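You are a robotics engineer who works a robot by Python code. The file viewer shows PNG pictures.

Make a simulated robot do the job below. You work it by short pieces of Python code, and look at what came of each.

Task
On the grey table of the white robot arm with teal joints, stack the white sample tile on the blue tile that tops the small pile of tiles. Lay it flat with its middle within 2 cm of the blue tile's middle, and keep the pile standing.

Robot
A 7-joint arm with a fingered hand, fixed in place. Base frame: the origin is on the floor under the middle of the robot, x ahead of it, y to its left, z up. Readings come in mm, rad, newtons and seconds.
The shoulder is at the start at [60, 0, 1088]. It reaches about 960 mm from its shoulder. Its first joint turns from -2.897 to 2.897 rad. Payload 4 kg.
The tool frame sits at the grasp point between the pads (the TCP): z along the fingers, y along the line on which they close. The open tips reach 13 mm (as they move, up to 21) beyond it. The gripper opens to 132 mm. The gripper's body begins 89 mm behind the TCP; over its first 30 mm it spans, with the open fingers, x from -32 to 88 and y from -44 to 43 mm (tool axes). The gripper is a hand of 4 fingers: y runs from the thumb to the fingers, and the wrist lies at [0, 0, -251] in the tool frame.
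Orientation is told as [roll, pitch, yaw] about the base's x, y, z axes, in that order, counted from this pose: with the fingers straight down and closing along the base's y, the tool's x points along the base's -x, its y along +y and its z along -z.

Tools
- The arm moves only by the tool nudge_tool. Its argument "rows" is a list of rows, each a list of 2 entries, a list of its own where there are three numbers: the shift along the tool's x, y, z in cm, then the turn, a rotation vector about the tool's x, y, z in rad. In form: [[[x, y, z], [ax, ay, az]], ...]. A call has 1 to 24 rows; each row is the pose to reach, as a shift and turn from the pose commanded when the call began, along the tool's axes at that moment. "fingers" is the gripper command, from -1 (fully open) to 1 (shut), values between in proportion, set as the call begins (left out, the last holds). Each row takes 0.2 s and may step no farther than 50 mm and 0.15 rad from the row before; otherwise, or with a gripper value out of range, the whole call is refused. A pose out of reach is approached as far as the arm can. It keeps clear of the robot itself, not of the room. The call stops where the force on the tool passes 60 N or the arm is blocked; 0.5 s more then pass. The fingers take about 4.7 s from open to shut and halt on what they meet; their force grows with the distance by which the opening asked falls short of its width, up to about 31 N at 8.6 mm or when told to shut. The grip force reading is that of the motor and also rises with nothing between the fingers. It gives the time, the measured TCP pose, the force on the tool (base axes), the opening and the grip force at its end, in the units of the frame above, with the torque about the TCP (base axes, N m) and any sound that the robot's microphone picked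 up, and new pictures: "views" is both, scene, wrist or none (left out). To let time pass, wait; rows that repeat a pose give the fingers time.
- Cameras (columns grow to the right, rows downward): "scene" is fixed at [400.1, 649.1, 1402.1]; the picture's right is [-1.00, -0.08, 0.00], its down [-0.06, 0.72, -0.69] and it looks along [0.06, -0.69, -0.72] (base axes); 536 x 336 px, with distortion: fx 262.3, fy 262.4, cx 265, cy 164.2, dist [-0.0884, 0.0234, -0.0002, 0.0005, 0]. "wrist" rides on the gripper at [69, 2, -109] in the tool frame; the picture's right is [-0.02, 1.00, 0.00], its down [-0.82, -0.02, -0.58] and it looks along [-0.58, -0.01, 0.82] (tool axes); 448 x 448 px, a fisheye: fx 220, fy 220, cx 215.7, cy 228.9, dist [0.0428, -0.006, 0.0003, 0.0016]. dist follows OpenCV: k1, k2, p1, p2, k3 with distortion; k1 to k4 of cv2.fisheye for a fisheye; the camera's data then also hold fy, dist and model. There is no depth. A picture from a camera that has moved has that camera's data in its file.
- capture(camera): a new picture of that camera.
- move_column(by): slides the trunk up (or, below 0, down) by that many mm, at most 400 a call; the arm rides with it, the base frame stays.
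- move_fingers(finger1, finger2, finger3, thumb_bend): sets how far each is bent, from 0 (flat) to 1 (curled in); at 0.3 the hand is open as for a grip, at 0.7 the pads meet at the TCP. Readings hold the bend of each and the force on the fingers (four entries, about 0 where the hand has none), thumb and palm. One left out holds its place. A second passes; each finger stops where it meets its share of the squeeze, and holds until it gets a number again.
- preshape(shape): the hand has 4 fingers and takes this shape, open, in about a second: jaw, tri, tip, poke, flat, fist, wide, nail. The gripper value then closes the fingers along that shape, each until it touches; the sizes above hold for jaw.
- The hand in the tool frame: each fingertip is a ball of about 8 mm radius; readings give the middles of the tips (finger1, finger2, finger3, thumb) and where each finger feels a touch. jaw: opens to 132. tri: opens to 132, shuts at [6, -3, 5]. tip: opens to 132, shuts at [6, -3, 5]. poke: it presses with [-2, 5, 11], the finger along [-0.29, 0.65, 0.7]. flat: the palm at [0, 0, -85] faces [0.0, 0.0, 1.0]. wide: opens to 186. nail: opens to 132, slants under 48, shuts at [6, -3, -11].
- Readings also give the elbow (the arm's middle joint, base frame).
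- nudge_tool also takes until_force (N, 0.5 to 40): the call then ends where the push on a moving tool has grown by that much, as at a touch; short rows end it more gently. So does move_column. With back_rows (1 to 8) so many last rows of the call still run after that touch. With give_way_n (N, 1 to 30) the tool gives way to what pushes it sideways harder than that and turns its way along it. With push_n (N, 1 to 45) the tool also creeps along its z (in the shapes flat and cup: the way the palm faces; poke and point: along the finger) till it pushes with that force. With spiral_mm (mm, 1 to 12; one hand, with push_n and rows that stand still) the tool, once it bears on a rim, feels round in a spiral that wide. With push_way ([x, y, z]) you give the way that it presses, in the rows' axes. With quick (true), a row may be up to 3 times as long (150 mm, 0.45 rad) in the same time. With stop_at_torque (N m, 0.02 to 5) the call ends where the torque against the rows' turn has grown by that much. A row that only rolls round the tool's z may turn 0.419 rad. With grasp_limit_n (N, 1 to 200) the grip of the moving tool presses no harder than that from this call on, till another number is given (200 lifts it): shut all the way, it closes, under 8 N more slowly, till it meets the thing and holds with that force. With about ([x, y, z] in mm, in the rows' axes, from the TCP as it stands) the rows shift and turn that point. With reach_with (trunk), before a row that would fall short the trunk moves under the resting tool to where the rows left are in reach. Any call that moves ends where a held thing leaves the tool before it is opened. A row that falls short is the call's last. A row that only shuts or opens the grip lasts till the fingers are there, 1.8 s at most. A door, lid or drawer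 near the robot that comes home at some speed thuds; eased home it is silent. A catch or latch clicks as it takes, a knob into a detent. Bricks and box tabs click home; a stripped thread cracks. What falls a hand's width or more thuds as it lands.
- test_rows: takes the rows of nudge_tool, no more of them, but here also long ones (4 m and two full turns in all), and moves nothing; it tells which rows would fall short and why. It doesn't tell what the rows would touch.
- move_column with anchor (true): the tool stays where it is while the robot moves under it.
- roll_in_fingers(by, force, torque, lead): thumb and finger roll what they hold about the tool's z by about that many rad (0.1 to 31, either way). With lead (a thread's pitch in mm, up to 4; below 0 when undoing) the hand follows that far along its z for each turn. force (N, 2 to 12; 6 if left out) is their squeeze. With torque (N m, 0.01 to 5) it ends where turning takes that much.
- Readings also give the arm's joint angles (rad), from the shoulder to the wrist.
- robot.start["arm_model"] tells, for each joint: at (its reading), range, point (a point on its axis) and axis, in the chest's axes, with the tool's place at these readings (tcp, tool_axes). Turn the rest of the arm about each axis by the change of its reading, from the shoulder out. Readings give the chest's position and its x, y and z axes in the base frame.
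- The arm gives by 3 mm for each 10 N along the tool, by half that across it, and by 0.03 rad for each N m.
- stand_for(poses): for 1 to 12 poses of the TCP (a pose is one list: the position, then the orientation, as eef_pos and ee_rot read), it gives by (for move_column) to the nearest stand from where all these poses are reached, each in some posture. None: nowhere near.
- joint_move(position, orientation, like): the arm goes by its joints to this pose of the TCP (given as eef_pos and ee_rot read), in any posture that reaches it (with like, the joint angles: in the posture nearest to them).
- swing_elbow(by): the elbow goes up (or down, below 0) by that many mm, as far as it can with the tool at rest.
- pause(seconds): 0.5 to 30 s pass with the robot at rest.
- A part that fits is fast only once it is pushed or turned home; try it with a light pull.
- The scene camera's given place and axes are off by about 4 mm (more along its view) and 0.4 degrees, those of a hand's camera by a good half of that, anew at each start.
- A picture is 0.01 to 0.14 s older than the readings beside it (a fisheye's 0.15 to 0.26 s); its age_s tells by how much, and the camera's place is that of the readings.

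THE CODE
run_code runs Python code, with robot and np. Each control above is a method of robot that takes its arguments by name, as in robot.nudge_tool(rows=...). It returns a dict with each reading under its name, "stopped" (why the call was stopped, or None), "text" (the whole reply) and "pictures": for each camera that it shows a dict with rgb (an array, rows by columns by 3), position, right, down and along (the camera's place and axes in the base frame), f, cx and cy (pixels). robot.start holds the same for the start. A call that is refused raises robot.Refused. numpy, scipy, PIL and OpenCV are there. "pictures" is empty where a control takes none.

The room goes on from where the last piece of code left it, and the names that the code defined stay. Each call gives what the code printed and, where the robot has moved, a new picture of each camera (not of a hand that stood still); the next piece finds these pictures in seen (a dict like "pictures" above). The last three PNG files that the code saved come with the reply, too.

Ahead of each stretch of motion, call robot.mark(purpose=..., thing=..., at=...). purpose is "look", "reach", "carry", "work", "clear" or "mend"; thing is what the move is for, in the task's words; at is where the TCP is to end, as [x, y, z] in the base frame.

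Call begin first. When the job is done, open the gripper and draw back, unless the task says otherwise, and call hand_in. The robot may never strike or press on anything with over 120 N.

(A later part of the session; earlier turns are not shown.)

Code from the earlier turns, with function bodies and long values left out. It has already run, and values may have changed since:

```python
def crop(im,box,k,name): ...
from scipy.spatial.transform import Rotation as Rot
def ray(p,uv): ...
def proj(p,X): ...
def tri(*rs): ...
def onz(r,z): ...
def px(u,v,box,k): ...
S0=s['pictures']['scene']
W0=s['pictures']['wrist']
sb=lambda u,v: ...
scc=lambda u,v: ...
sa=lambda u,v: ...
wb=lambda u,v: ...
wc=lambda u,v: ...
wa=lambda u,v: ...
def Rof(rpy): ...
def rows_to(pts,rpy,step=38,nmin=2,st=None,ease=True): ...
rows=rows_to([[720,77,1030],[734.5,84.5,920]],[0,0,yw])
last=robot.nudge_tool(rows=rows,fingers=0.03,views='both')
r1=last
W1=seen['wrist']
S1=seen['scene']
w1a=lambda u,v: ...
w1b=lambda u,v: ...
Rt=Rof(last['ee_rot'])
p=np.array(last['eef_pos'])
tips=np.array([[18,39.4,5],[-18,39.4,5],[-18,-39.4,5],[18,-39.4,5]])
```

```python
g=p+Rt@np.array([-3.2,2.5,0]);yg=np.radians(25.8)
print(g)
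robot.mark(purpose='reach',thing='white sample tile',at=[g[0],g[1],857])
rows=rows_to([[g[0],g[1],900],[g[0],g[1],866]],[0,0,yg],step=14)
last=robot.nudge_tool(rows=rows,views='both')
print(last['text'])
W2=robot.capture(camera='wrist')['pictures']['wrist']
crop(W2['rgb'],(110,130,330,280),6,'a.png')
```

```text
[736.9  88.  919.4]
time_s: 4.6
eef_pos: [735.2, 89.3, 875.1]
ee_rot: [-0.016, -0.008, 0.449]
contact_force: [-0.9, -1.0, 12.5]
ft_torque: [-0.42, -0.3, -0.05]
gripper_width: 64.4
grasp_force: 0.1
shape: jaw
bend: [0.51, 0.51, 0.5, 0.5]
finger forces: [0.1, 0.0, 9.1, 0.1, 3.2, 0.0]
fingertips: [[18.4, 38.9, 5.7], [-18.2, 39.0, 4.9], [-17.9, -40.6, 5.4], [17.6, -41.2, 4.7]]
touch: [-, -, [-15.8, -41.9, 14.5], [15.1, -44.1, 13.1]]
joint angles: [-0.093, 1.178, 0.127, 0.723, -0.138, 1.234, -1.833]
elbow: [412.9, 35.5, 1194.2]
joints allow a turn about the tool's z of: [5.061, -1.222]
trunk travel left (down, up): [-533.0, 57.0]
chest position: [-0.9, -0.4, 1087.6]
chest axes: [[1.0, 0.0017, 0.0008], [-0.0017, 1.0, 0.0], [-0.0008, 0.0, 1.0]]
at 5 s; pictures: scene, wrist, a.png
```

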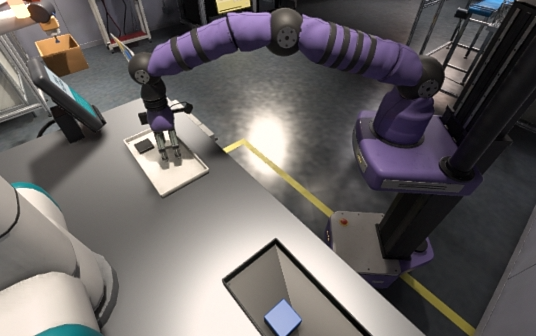

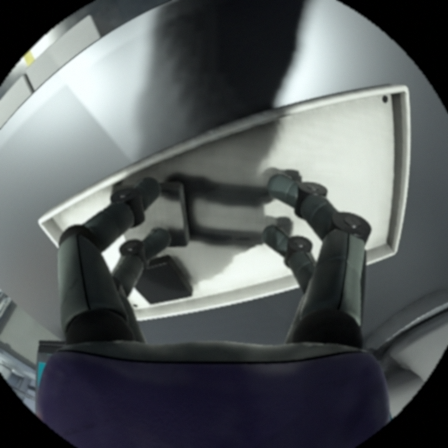

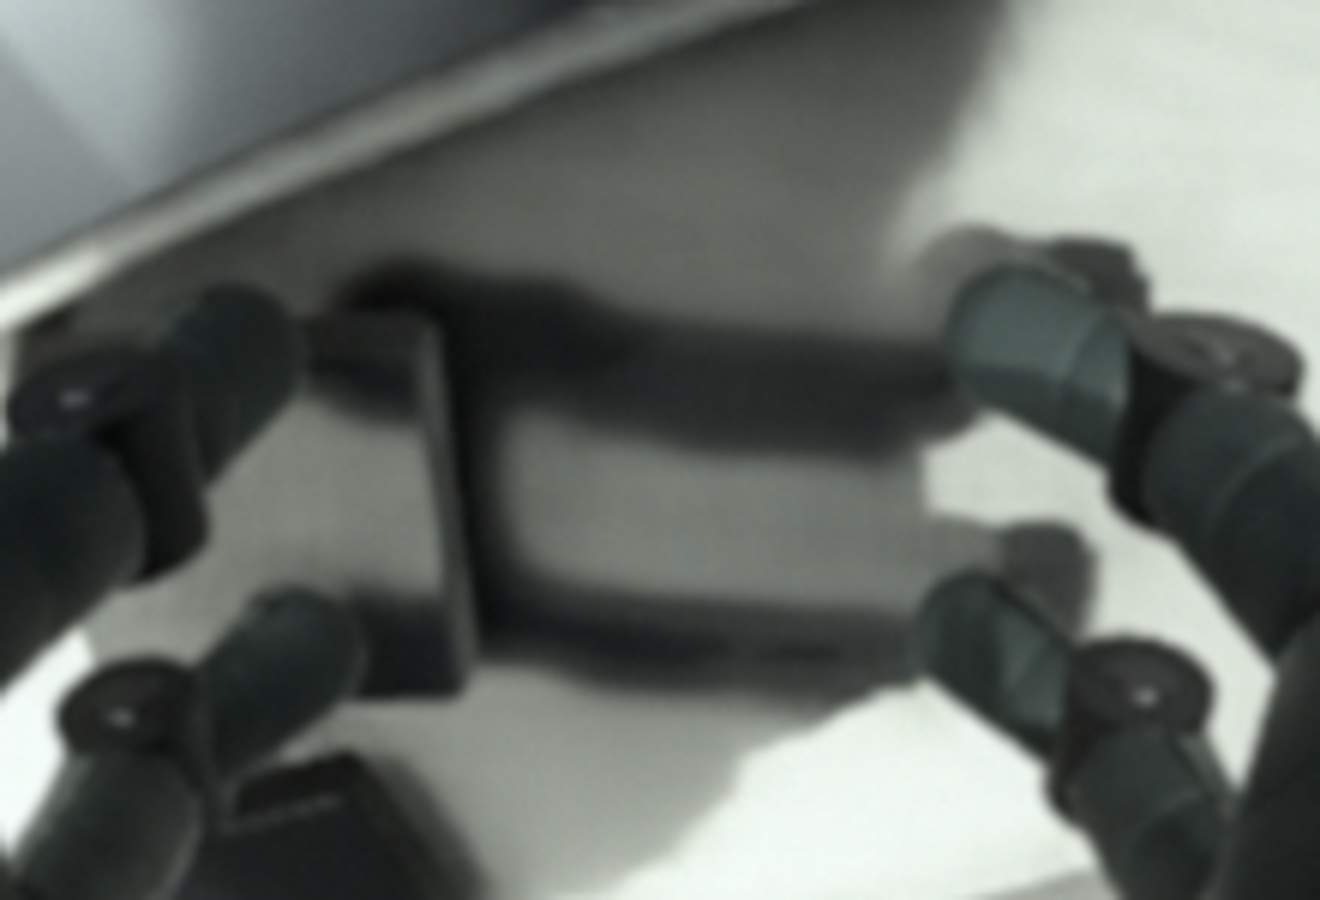

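```python
r2=last
S2=seen['scene']
crop(S2['rgb'],(110,80,220,205),9,'c.png')
crop(W2['rgb'],(20,60,430,340),4,'b.png')
crop(r2['pictures']['wrist']['rgb'],(110,130,330,280),6,'a.png')
w2b=lambda u,v:ray(W2,(u,v))
print(tri(w2b(37,220),w1b(100,543),sb(547,118)),tri(w2b(408,85),w1b(1298,122),sb(992,585)), tri(w2b(385,99),w1b(1230,167)))
print(W2['position'])
```

```text
(array([805.5, -43.7, 861.1]), [np.float64(1.3), np.float64(1.4), np.float64(0.4)]) (array([602.8, 158. , 858.4]), [np.float64(2.6), np.float64(2.1), np.float64(2.0)]) (array([625.9, 142.7, 868.9]), [np.float64(1.1), np.float64(1.1)])
[671.5  62.3 982.6]
at 5 s; pictures: c.png, b.png, a.png
```

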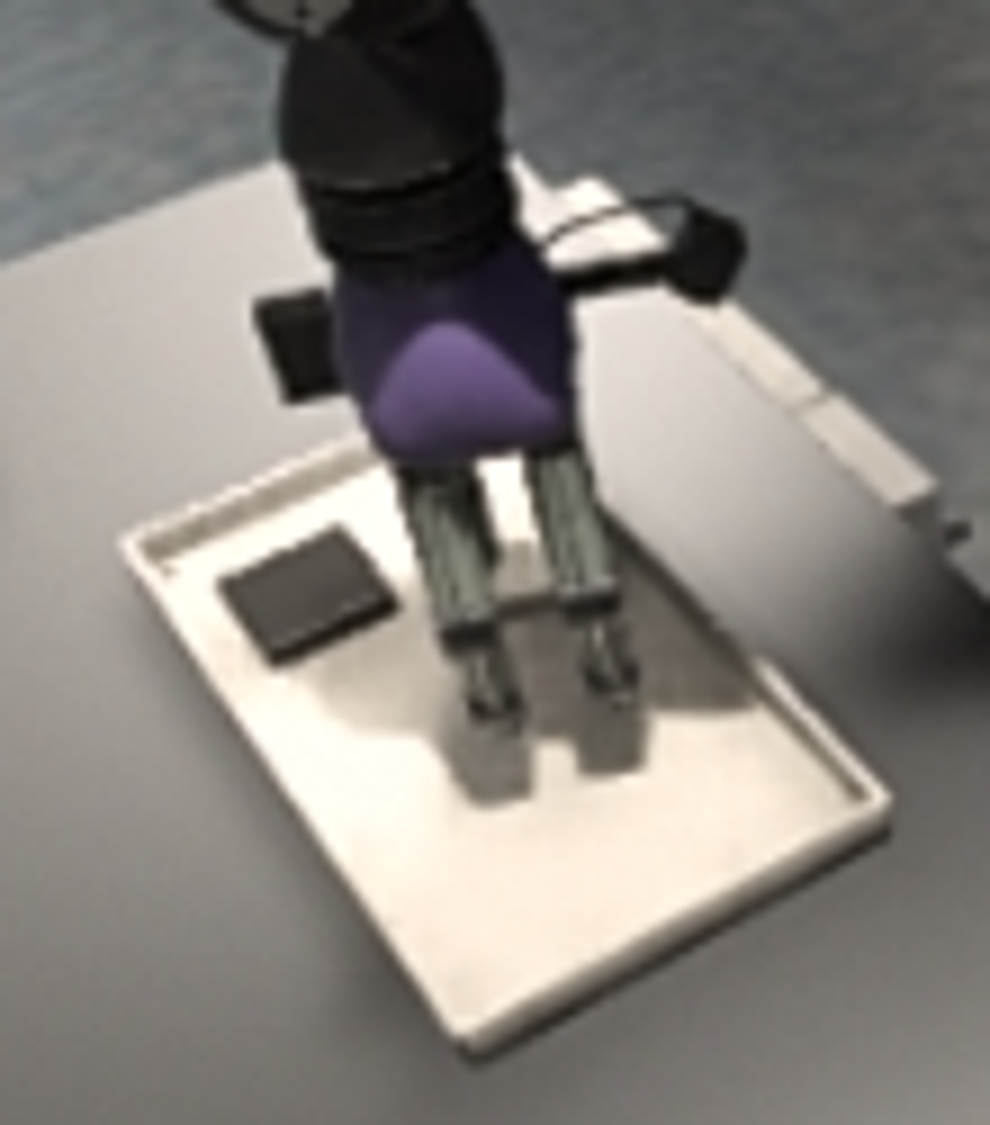

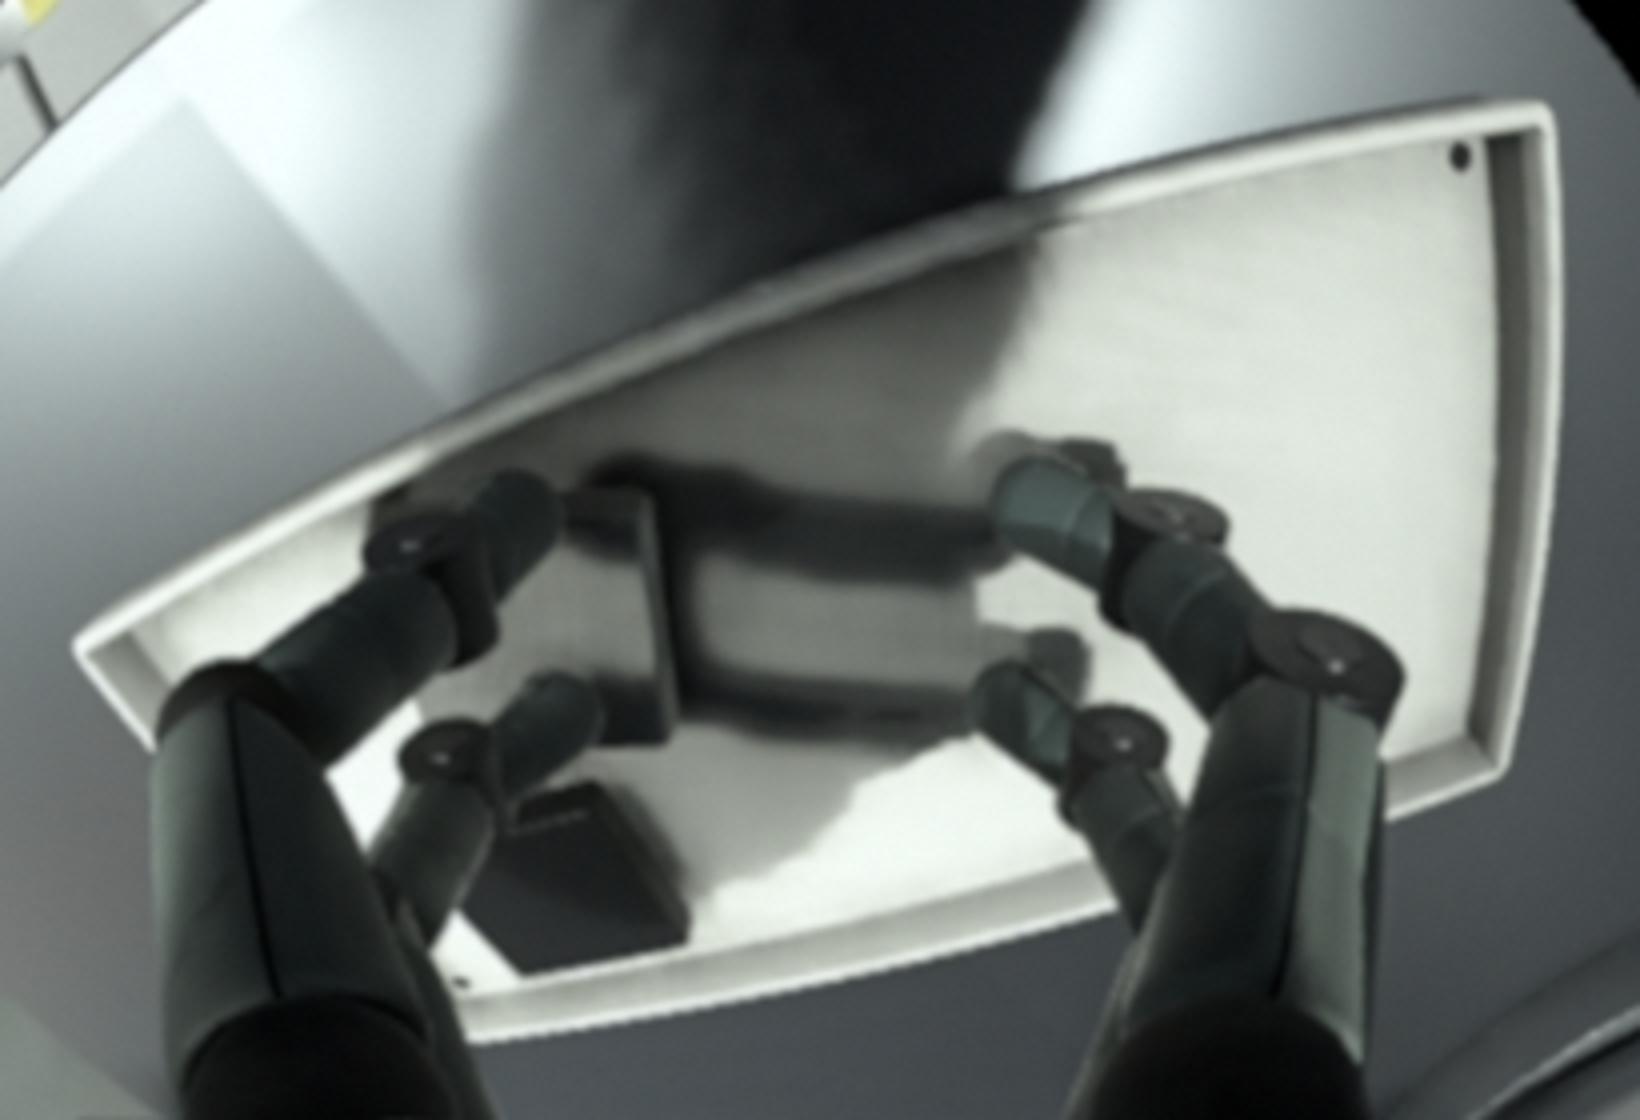

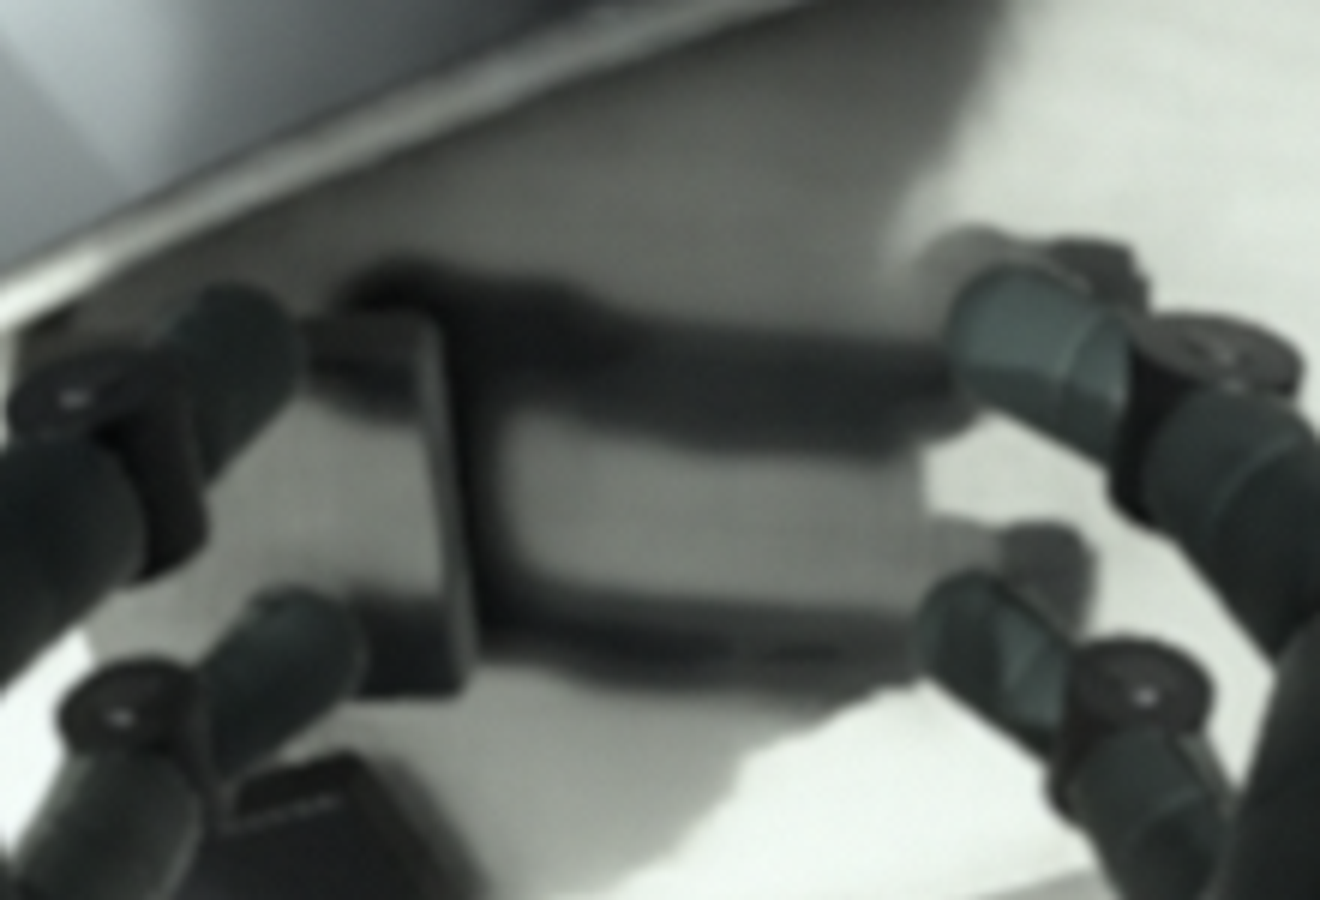

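```python
from scipy.optimize import least_squares
P_=lambda box,k:(lambda u,v:px(u,v,box,k))
Sb=P_((110,110),10);Sc=P_((210,225),7);Sa=P_((0,0),3);S9=P_((110,80),9)
Wb=P_((210,190),8);Wc=P_((370,60),8);Wa=P_((0,0),3);W1a=P_((160,120),9);W1b=P_((40,60),4);W2b=P_((20,60),4);W2a=P_((110,130),6)
cams={'S':S0,'W0':W0,'W1':W1,'W2':W2}
obs={
'c1':{'S':Sb(547,118),'W0':Wb(118,718),'W1':W1b(102,543),'W2':W2b(72,645)},
'c2':{'S':Sb(130,300),'W0':Wb(413,915),'W1':W1b(390,928),'W2':W2b(472,1045)},
'c3':{'S':Sb(515,852),'W2':W2b(1507,775)},
'c4':{'S':Sb(992,585),'W1':W1b(1298,122),'W2':W2b(1552,99)},
's2':{'S':Sb(187,335),'W0':Wb(415,853),'W1':W1b(407,868),'W2':W2b(461,982)},
's4':{'W1':W1b(1230,167),'W2':W2b(1460,156)},
'tc':{'S':Sa(480,273),'W0':Wa(440,897)},
'fr':{'S':Sb(722,432),'W0':Wb(645,432),'W1':W1a(793,287)},
'fl':{'S':Sb(560,475),'W1':W1a(770,770)},
'br':{'W0':Wb(490,493),'W1':W1a(250,292)},
'd2':{'S':Sc(85,383),'W0':Wc(558,915)},
'dk':{'S':Sb(300,425),'W1':W1b(608,816),'W2':W2b(685,944)},
'yl':{'S':Sa(730,415),'W0':Wa(214,484)},
'red':{'S':Sa(1031,664),'W0':Wa(615,35)},
}
def adj(c,e):
    c=dict(c);M=np.stack([c['right'],c['down'],c['along']],1)
    c['position']=np.array(c['position'])+M@e[:3]
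    M=M@Rot.from_rotvec(e[3:]/1000).as_matrix()
    c['right'],c['down'],c['along']=M.T
    return c
tipsW=tips@Rof(r1['ee_rot']).T+np.array(r1['eef_pos'])
tipobs=np.array([W1b(960,503),W1b(933,700),W1b(478,708),W1b(433,515)])
def BA(usetips=1):
    names=list(obs)
    X0=np.array([tri(*[ray(cams[c],uv) for c,uv in obs[n].items()])[0] for n in names])
    def res(x):
        cc={k:adj(c,x[:6] if k=='S' else x[6:12]) for k,c in cams.items()}
        X=x[12:].reshape(-1,3);r=[x[:6]/[3,3,5,5,5,5],x[6:12]/[2,2,2.5,3,3,3]]
        for n,Xi in zip(names,X):
            for c,uv in obs[n].items(): r.append((proj(cc[c],Xi)[0]-uv)/0.6)
        r.append([X[names.index('yl')][2]/3])
        r.append(usetips*(proj(cc['W1'],tipsW)-tipobs).ravel()/3)
        return np.concatenate(r)
    o=least_squares(res,np.r_[np.zeros(12),X0.ravel()],loss='soft_l1')
    x=o.x;print('cost',o.cost,x[:12])
    cc={k:adj(c,x[:6] if k=='S' else x[6:12]) for k,c in cams.items()}
    for n,Xi in zip(names,x[12:].reshape(-1,3)): print(n,Xi,{c:proj(cc[c],Xi)[0]-uv for c,uv in obs[n].items()})
    return x,cc
x,cc=BA()
for z in (852,856,860):
    C=np.array([onz(ray(cc['W2'],q),z) for q in [W2b(375,502),W2a(415,318),W2a(458,697),W2b(420,730)]]);print(z,C,np.linalg.norm(np.diff(C,axis=0),axis=1))
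R2=Rof(r2['ee_rot']);print(np.array([[-15.8,-41.9,14.5],[15.1,-44.1,13.1]])@R2.T+r2['eef_pos'])
```

```text
cost 49.06398548620849 [-2.  -1.   0.2  0.3 -2.  -0.5 -1.8  0.8 -1.3 -8.6  9.8 -0.5]
c1 [811.5 -45.  858.5] {'S': array([-0.1,  0.7]), 'W0': array([ 0.5, -0. ]), 'W1': array([-0. ,  2.1]), 'W2': array([-0.3, -1.1])}
c2 [914.1  60.4 862.8] {'S': array([-0.1,  0.1]), 'W0': array([ 0.8, -0.9]), 'W1': array([0.4, 1.5]), 'W2': array([-8.6, -0.5])}
c3 [707.3 264.3 863.4] {'S': array([-0.4, -0.1]), 'W2': array([ 0. , -0.1])}
c4 [604.1 158.1 861.7] {'S': array([-0.1, -0.3]), 'W1': array([3.3, 1.1]), 'W2': array([-0.6, -0.6])}
s2 [899.6  60.  848.6] {'S': array([0., 0.]), 'W0': array([ 0.4, -0.2]), 'W1': array([0.6, 1.9]), 'W2': array([-1.4, -0.7])}
s4 [625.8 144.3 867.7] {'W1': array([0. , 1.5]), 'W2': array([ 0. , -0.6])}
tc [ 920.3 -273.8  841.5] {'S': array([0.3, 0.5]), 'W0': array([-0.1,  0.4])}
fr [702.3  98.6 857.4] {'S': array([ 0.2, -0.2]), 'W0': array([ 0. , -0.3]), 'W1': array([-0. ,  0.1])}
fl [746.9 121.4 857.2] {'S': array([-0.1, -0. ]), 'W1': array([ 0., -0.])}
br [723.2  55.2 858.7] {'W0': array([-0.7,  0.3]), 'W1': array([ 0.2, -0. ])}
d2 [505.7 464.4 867.4] {'S': array([0.1, 0. ]), 'W0': array([-0. ,  0.1])}
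dk [835.2 107.8 859.6] {'S': array([-0. , -0.3]), 'W1': array([2.4, 1.3]), 'W2': array([-0.6, -0.9])}
yl [ 721.9 -980.5   -0.2] {'S': array([ 0.1, -0.3]), 'W0': array([0.2, 0. ])}
red [ 63.8 -92.6 242.9] {'S': array([-0.1,  0. ]), 'W0': array([-0. , -0.1])}
852 [[756.1  19.4 852. ]
 [736.5  62.3 852. ]
 [785.8  85.4 852. ]
 [804.5  37.3 852. ]] [47.1 54.5 51.7]
856 [[753.5  20.7 856. ]
 [734.5  62.3 856. ]
 [782.3  84.7 856. ]
 [800.5  38.  856. ]] [45.7 52.8 50.1]
860 [[751.   21.9 860. ]
 [732.6  62.2 860. ]
 [778.9  83.9 860. ]
 [796.5  38.7 860. ]] [44.3 51.2 48.5]
[[767.8  58.3 861.4]
 [740.9  42.9 862.6]]
at 5 s; pictures: none, as the robot has not moved
```

```python
Rg=Rof([0,0,yg]);d=Rg.T@np.array([-32,50,0.])
u=np.arange(1,10)/9;u=0.5*u+0.5*(3*u**2-2*u**3)
rows=[[(d*a/10).tolist(),[0,0,0]] for a in u]
robot.mark(purpose='mend',thing='white sample tile',at=[g[0]-32,g[1]+50,874])
last=robot.nudge_tool(rows=rows,push_n=9,views='both')
print(last['text']);r3=last
W3=robot.capture(camera='wrist')['pictures']['wrist']
crop(W3['rgb'],(20,60,430,340),4,'b.png')
```

```text
time_s: 6.9
eef_pos: [704.7, 137.6, 869.4]
ee_rot: [-0.001, 0.002, 0.446]
contact_force: [0.5, 0.1, -0.2]
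ft_torque: [0.01, -0.02, 0.0]
gripper_width: 61.5
grasp_force: 0.0
shape: jaw
bend: [0.51, 0.51, 0.54, 0.51]
finger forces: [0.0, 0.0, 0.0, 0.0, 0.0, 0.1]
fingertips: [[18.4, 38.9, 5.7], [-18.2, 39.0, 4.9], [-18.1, -36.0, 5.6], [17.6, -40.0, 5.3]]
joint angles: [-0.154, 1.086, 0.134, 0.932, -0.133, 1.131, -1.745]
elbow: [399.3, 58.2, 1227.0]
joints allow a turn about the tool's z of: [5.236, -1.396]
trunk travel left (down, up): [-533.0, 57.0]
chest position: [-0.3, -0.7, 1087.6]
chest axes: [[1.0, 0.0001, 0.0], [-0.0001, 1.0, -0.0001], [0.0, 0.0001, 1.0]]
at 7 s; pictures: scene, wrist, b.png
```

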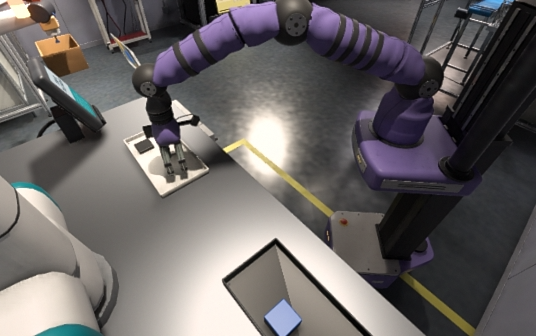

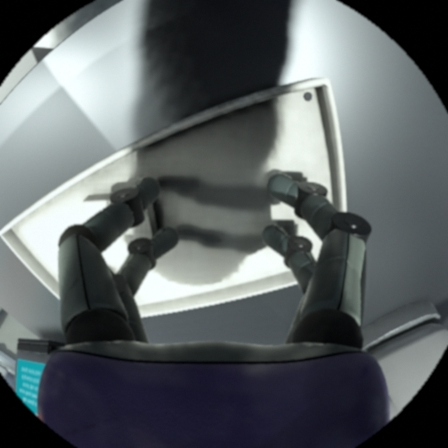

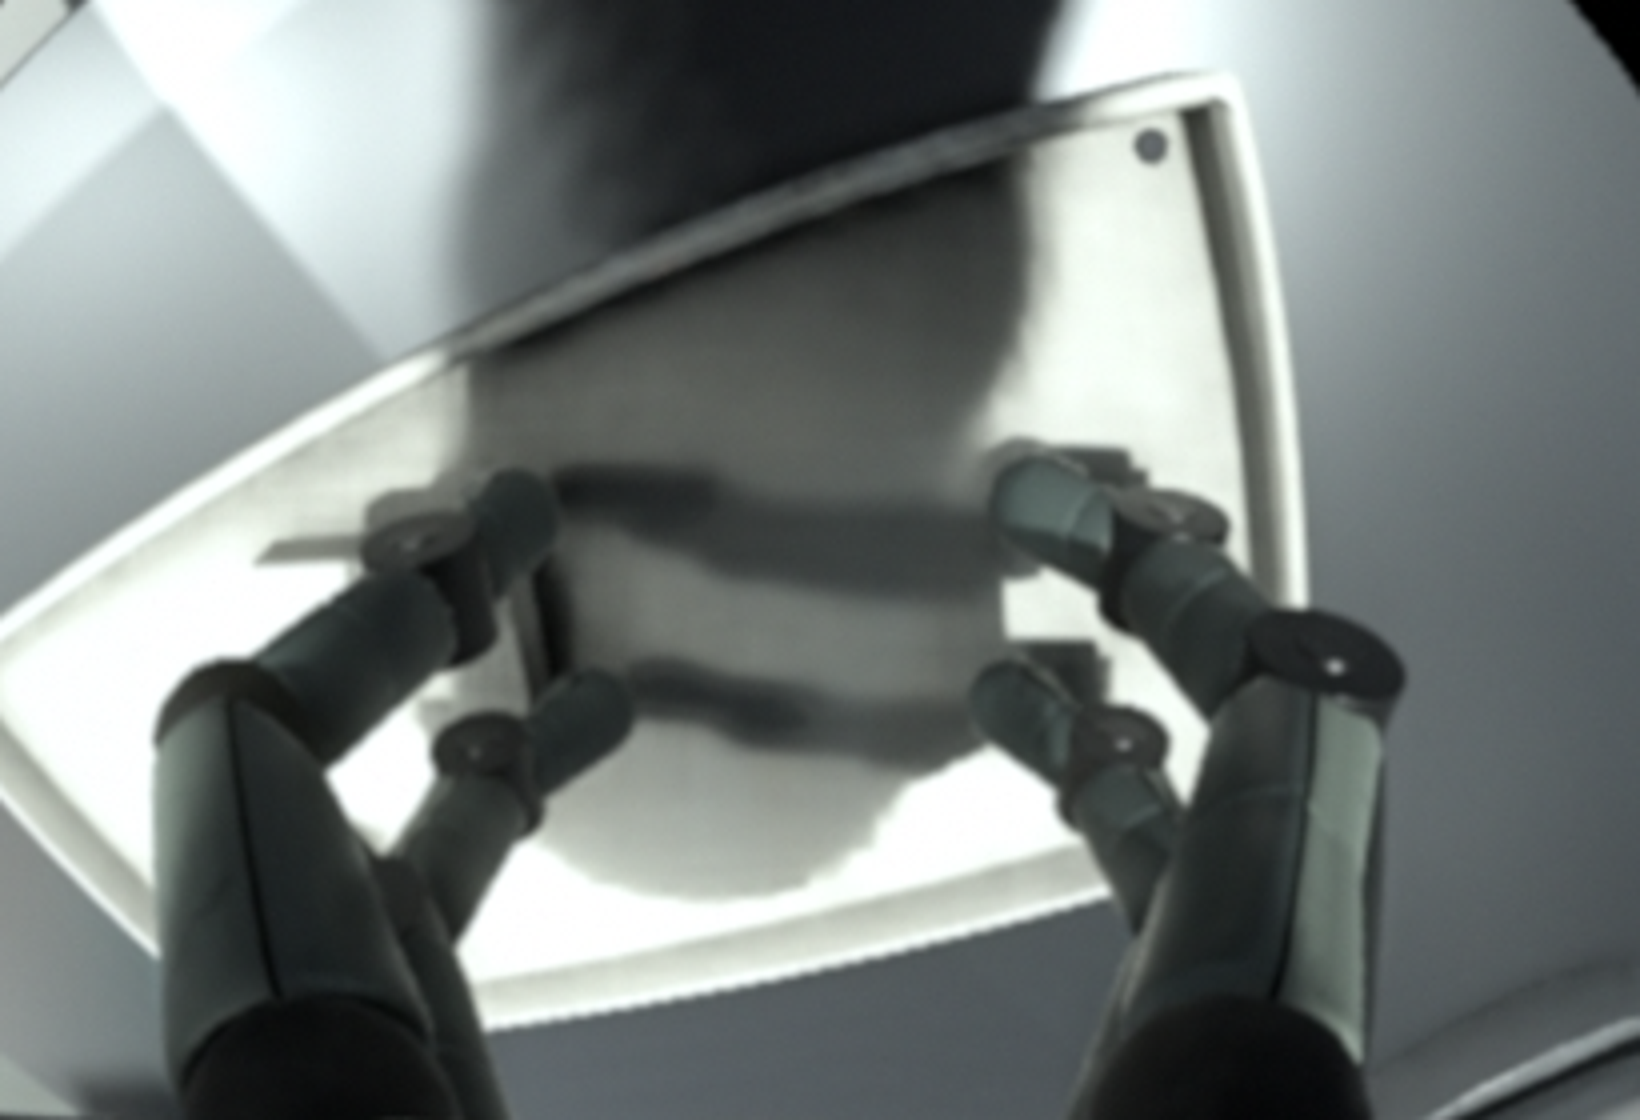

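```python
cams['W3']=W3
obs['c4']['W3']=W2b(1237,73);obs['s4']['W3']=W2b(1151,146)
del obs['c2']['W2']
x,cc=BA()
R3=Rof(r3['ee_rot']);p3=np.array(r3['eef_pos'])
for z in (856,859,862):
    C=np.array([onz(ray(cc['W3'],W2b(*q)),z) for q in [(252,565),(360,558),(510,600),(532,705)]]);print(z,C,'\n',(C-p3)@R3)
print('rim',[(onz(ray(cc['W3'],W2b(*q)),864)-p3)@R3 for q in [(100,585),(250,485),(440,375)]])
crop(W3['rgb'],(60,160,200,290),9,'a.png')
crop(seen['scene']['rgb'],(110,80,220,205),9,'c.png')
```

```text
cost 39.13988797748895 [-2.8 -0.9  0.6  0.5 -1.3 -0.9 -1.6  0.7 -1.5 -8.3  8.6 -0.1]
c1 [811.6 -45.4 858.3] {'S': array([-0.1,  0.7]), 'W0': array([0.5, 0. ]), 'W1': array([-0. ,  2.1]), 'W2': array([-0.2, -1.2])}
c2 [915.1  58.8 860.6] {'S': array([0.1, 0.3]), 'W0': array([ 0.3, -1.3]), 'W1': array([-0.3,  0.3])}
c3 [707.3 264.2 863.4] {'S': array([-0.4, -0.1]), 'W2': array([ 0. , -0.1])}
c4 [605.2 157.4 861.2] {'S': array([-0.4, -0.3]), 'W1': array([1.6, 1.6]), 'W2': array([-2.8, -0.1]), 'W3': array([ 0.1, -0.5])}
s2 [899.7  59.7 848.5] {'S': array([-0., -0.]), 'W0': array([ 0.5, -0.2]), 'W1': array([0.6, 1.8]), 'W2': array([-1.5, -0.8])}
s4 [619.6 155.4 852.2] {'W1': array([2.9, 1.2]), 'W2': array([-0.3, -0.8]), 'W3': array([-0.2,  0.1])}
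tc [ 920.7 -274.8  840.9] {'S': array([0.3, 0.5]), 'W0': array([-0.1,  0.4])}
fr [702.2  98.6 857.4] {'S': array([ 0.2, -0.2]), 'W0': array([ 0.2, -0.3]), 'W1': array([-0.1,  0.1])}
fl [746.8 121.4 857.2] {'S': array([-0.1, -0. ]), 'W1': array([ 0., -0.])}
br [723.1  55.2 858.6] {'W0': array([-0.5,  0.2]), 'W1': array([ 0.2, -0. ])}
d2 [506.  464.1 867.2] {'S': array([0.1, 0. ]), 'W0': array([-0. ,  0.2])}
dk [835.1 107.7 859.6] {'S': array([-0. , -0.3]), 'W1': array([2.5, 1.3]), 'W2': array([-0.6, -0.9])}
yl [ 720.9 -981.9   -0.3] {'S': array([ 0.1, -0.3]), 'W0': array([0.2, 0. ])}
red [ 63.6 -92.8 243.7] {'S': array([-0.,  0.]), 'W0': array([-0., -0.])}
856 [[738.3  49.3 856. ]
 [728.8  69.6 856. ]
 [726.3  96.7 856. ]
 [746.5 106.  856. ]] 
 [[  7.7 -94.1  13.5]
 [  7.6 -71.8  13.5]
 [ -1.9 -46.2  13.4]
 [-24.1 -46.5  13.4]]
859 [[736.   50.7 859. ]
 [726.7  70.5 859. ]
 [724.3  97.  859. ]
 [743.9 106.  859. ]] 
 [[  9.2 -91.8  10.5]
 [  9.1 -70.   10.5]
 [ -0.1 -45.1  10.4]
 [-21.8 -45.4  10.4]]
862 [[733.6  52.2 862. ]
 [724.5  71.4 862. ]
 [722.2  97.2 862. ]
 [741.4 106.1 862. ]] 
 [[ 10.8 -89.5   7.5]
 [ 10.6 -68.3   7.5]
 [  1.6 -44.    7.4]
 [-19.5 -44.3   7.4]]
rim [array([  10.4, -124.2,    5.5]), array([ 25.9, -83.4,   5.5]), array([ 39.6, -47.2,   5.5])]
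at 7 s; pictures: a.png, c.png
```

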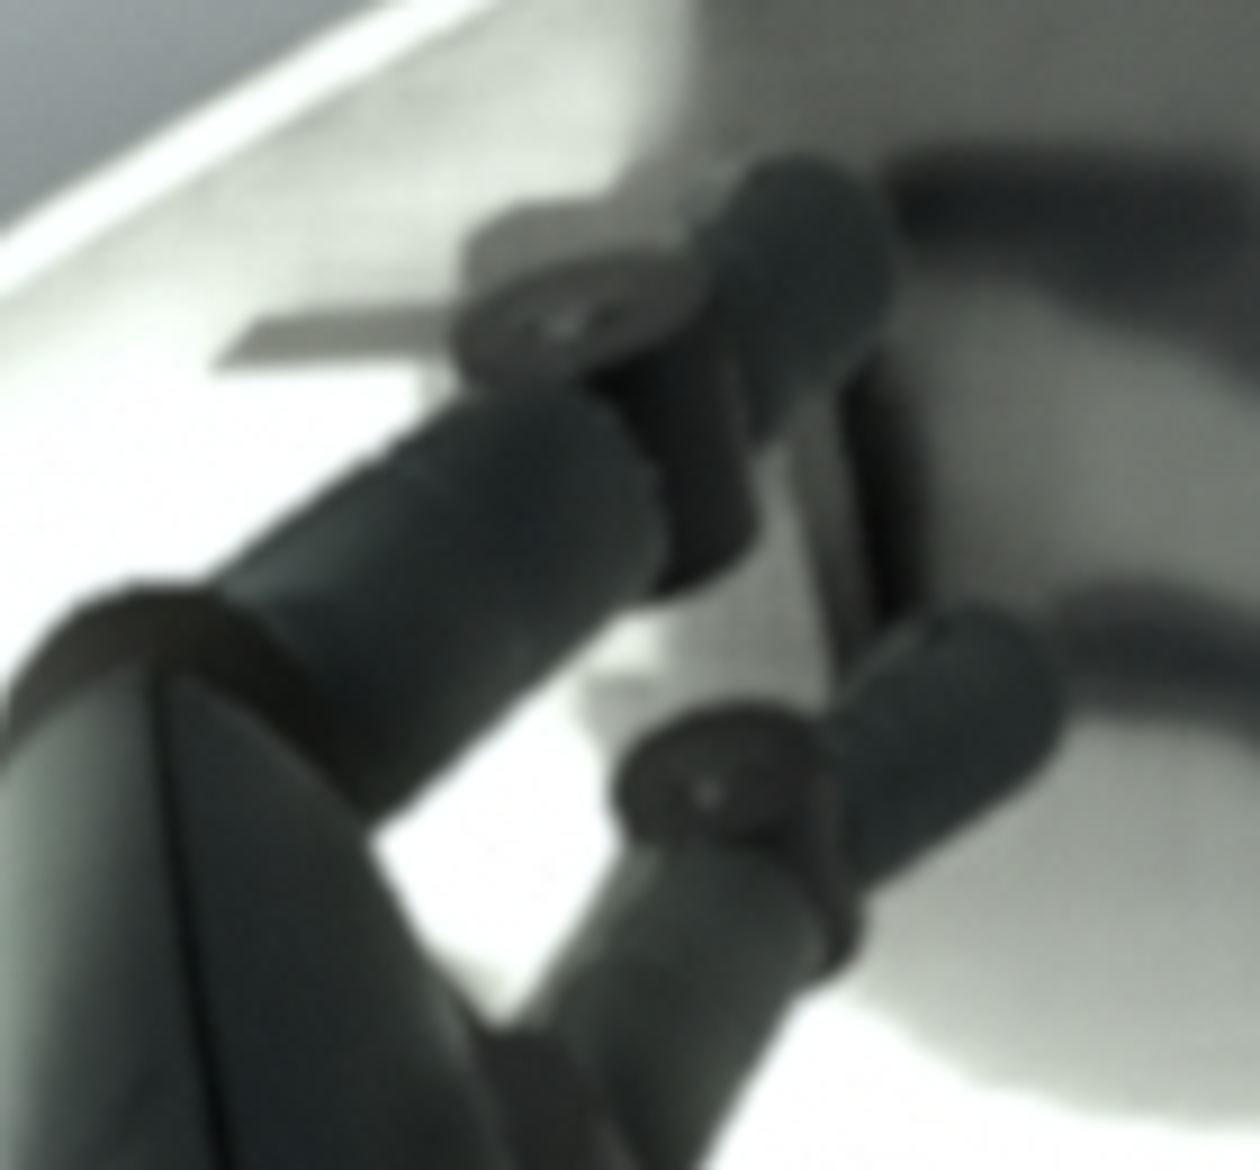

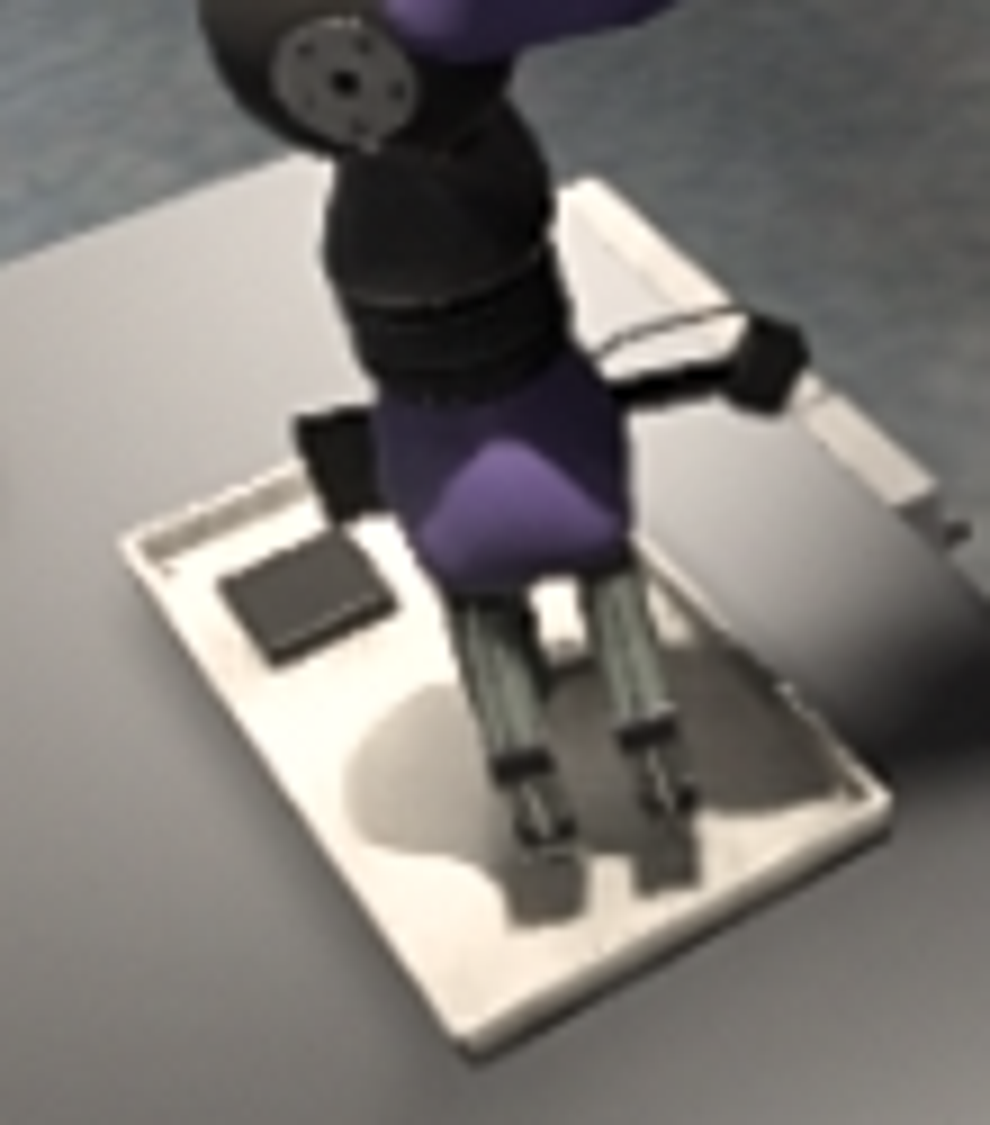

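```python
g=p3+R3@np.array([-16.3,-69.7,0]);print(g)
rows=rows_to([[p3[0],p3[1],895],[p3[0]*.7+g[0]*.3,p3[1]*.7+g[1]*.3,893],[g[0],g[1],884]],[0,0,0.447],step=17)
t=robot.test_rows(rows=rows)['text'];print(t)
if t.startswith('every row'):
    robot.mark(purpose='reach',thing='white sample tile',at=[g[0],g[1],863])
    last=robot.nudge_tool(rows=rows,fingers=-0.02,views='both');print(last['text']);r4=last
    W4=robot.capture(camera='wrist')['pictures']['wrist']
    crop(W4['rgb'],(110,130,330,280),6,'a.png')
```

```text
[749.5  81.7 869.4]
every row is in reach
fingertips at the last pose, as now bent (base frame): [[716.0, 108.0, 879.0], [748.0, 124.0, 879.0], [781.0, 57.0, 878.0], [750.0, 37.0, 879.0]]
time_s: 8.9
eef_pos: [749.2, 82.9, 883.4]
ee_rot: [0.001, 0.003, 0.447]
contact_force: [-0.2, -1.0, 0.7]
ft_torque: [0.01, 0.01, -0.01]
gripper_width: 66.8
grasp_force: 0.0
shape: jaw
bend: [0.5, 0.5, 0.5, 0.5]
finger forces: [0.0, 0.0, 0.1, 0.0, 0.0, 0.1]
fingertips: [[17.3, 41.0, 4.7], [-18.1, 40.9, 4.9], [-18.2, -41.8, 5.8], [18.2, -42.4, 4.6]]
joint angles: [-0.082, 1.253, 0.141, 0.534, -0.136, 1.36, -1.862]
elbow: [422.3, 36.5, 1169.5]
joints allow a turn about the tool's z of: [5.061, -1.222]
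trunk travel left (down, up): [-533.0, 57.0]
chest position: [-0.0, -0.8, 1087.7]
chest axes: [[1.0, -0.0001, -0.0002], [0.0001, 1.0, 0.0], [0.0002, 0.0, 1.0]]
at 9 s; pictures: scene, wrist, a.png
```

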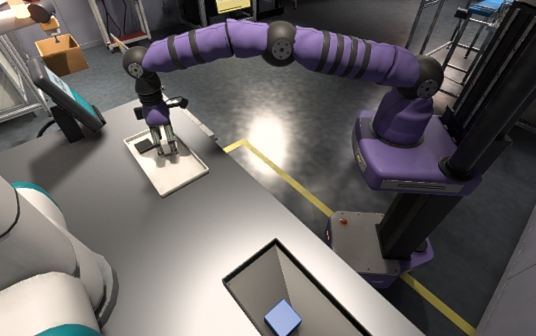

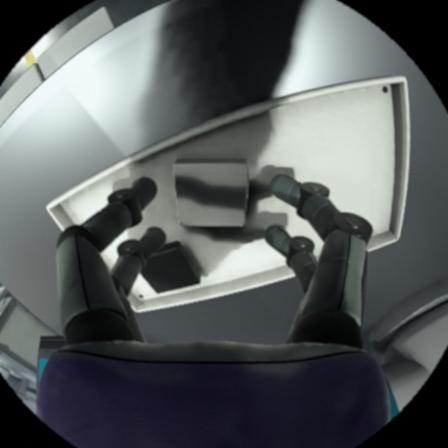

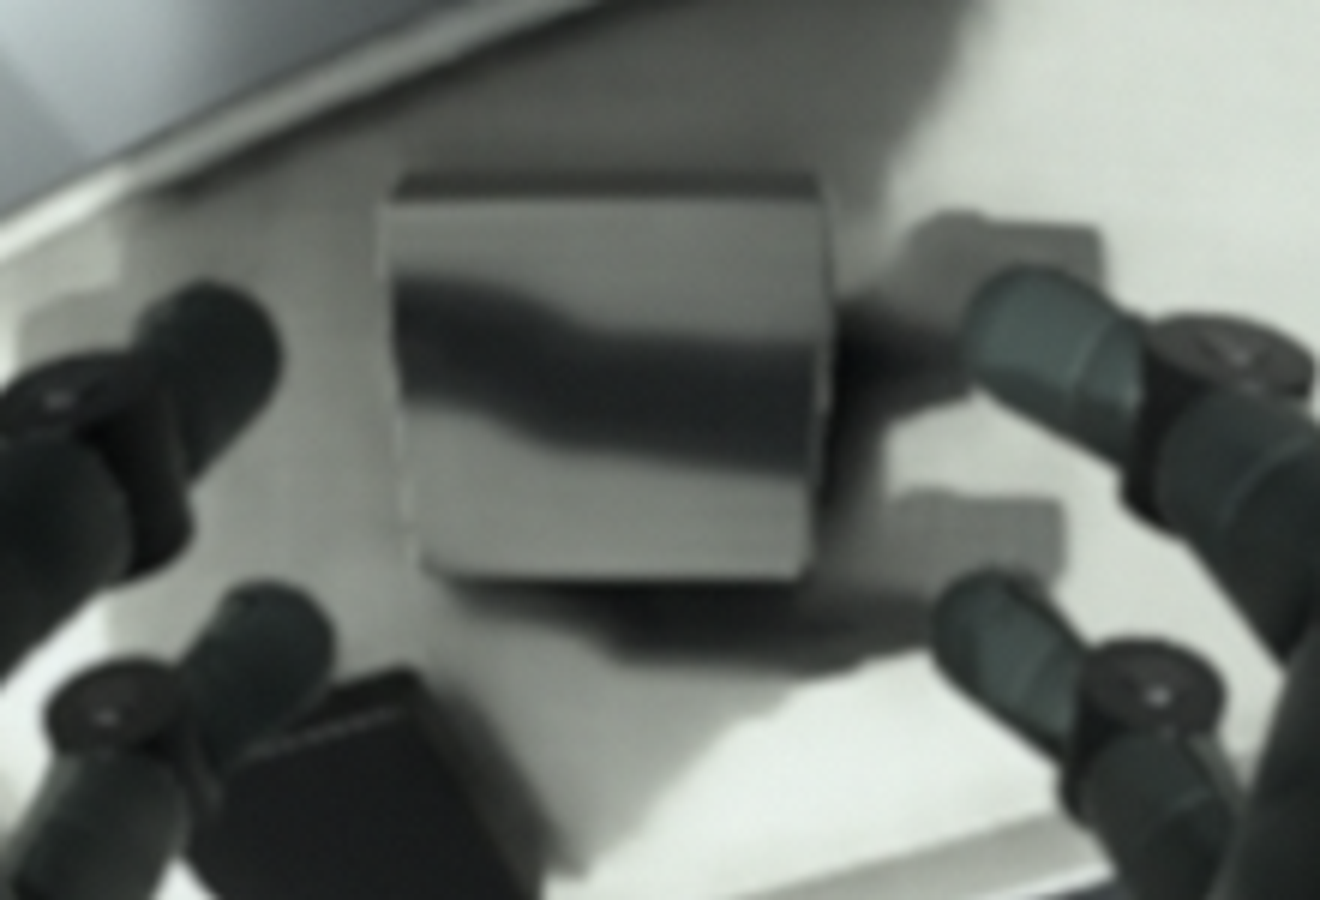

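```python
R4=Rof(r4['ee_rot']);p4=np.array(r4['eef_pos'])
for cam in (W4,adj(W4,x[6:12])):
  print('tips',(proj(cam,np.array([[18,41.4,5],[-18,41.4,5],[-18,-41.6,5],[18,-41.6,5]])@R4.T+p4)+.5-[110,130])*6)
  for z in (855,858,861):
    C=np.array([onz(ray(cam,W2a(*q)),z) for q in [(380,202),(833,201),(805,582),(415,580)]])
    print(z,np.linalg.norm(C-np.roll(C,1,0),axis=1),((C-p4)@R4).mean(0),((C-p4)@R4)[:,:2].round(1).tolist())
  print('rim',[(onz(ray(cam,W2a(*q)),863)-p4)@R4 for q in [(10,255),(135,190),(300,120)]])
```

```text
tips [[1052.   354. ]
 [1006.1  644.1]
 [ 275.9  658.3]
 [ 214.3  372.7]]
855 [50.6 49.8 50.9 50.4] [ 0.9 -3.4 28.4] [[27.0, -27.6], [25.6, 22.2], [-25.2, 21.1], [-23.6, -29.2]]
858 [49.5 48.7 49.8 49.3] [ 2.5 -3.3 25.4] [[27.9, -27.0], [26.6, 21.7], [-23.1, 20.7], [-21.6, -28.6]]
861 [48.4 47.7 48.7 48.2] [ 4.  -3.2 22.4] [[28.9, -26.4], [27.6, 21.3], [-21.0, 20.3], [-19.5, -27.9]]
rim [array([ 27. , -69. ,  20.4]), array([ 32.9, -52.5,  20.4]), array([ 39. , -33.3,  20.5])]
tips [[1051.2  339.5]
 [1004.3  626.3]
 [ 281.3  640.6]
 [ 222.6  356.4]]
855 [51.6 50.5 52.  51.3] [-1.2 -3.7 28.4] [[25.3, -28.4], [24.1, 22.1], [-27.9, 21.4], [-26.2, -29.9]]
858 [50.5 49.5 50.9 50.2] [ 0.4 -3.6 25.4] [[26.3, -27.8], [25.2, 21.6], [-25.7, 20.9], [-24.1, -29.3]]
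861 [49.4 48.4 49.8 49.1] [ 2.  -3.6 22.4] [[27.3, -27.2], [26.2, 21.2], [-23.6, 20.4], [-22.1, -28.6]]
rim [array([ 25.2, -70.3,  20.4]), array([ 31.4, -53.7,  20.4]), array([ 37.5, -34.3,  20.5])]
at 9 s; pictures: none, as the robot has not moved
```

```python
robot.mark(purpose='reach',thing='white sample tile',at=(p4+R4@np.array([0.7,-3.3,21])).tolist())
rows=[[[0.03,-0.17,0.45],[0,0,0.012]],[[0.07,-0.33,0.9],[0,0,0.024]]]+[[[0.07,-0.33,z/10],[0,0,0.024]] for z in [13,15.5,17,18,19,20,21,22,23,24,25,26,27,28]]
last=robot.nudge_tool(rows=rows,until_force=2,views='both');print(last['text']);r5=last
W5=robot.capture(camera='wrist')['pictures']['wrist']
crop(W5['rgb'],(110,130,330,280),6,'a.png')
```

```text
time_s: 11.4
eef_pos: [750.5, 78.7, 864.1]
ee_rot: [0.001, -0.001, 0.428]
contact_force: [-0.1, -0.3, 0.6]
ft_torque: [-0.02, 0.0, 0.0]
gripper_width: 66.8
grasp_force: 0.1
shape: jaw
bend: [0.5, 0.5, 0.5, 0.5]
finger forces: [0.0, 0.1, 1.1, 0.1, 0.1, 0.1]
fingertips: [[17.3, 41.0, 4.7], [-18.1, 40.9, 4.9], [-18.2, -41.8, 5.8], [18.2, -42.4, 4.6]]
touch: [-, -, [-18.8, -43.0, 14.9], -]
joint angles: [-0.079, 1.283, 0.138, 0.532, -0.136, 1.332, -1.85]
elbow: [425.4, 35.0, 1161.6]
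joints allow a turn about the tool's z of: [5.061, -1.222]
trunk travel left (down, up): [-533.0, 57.0]
chest position: [-0.1, -0.8, 1087.7]
chest axes: [[1.0, -0.0001, -0.0002], [0.0001, 1.0, 0.0], [0.0002, 0.0, 1.0]]
stopped in row 10: the force on the tool changed by as much as was asked; the commanded pose now lies on the row's line, as far along as the tool got
at 11 s; pictures: scene, wrist, a.png
```

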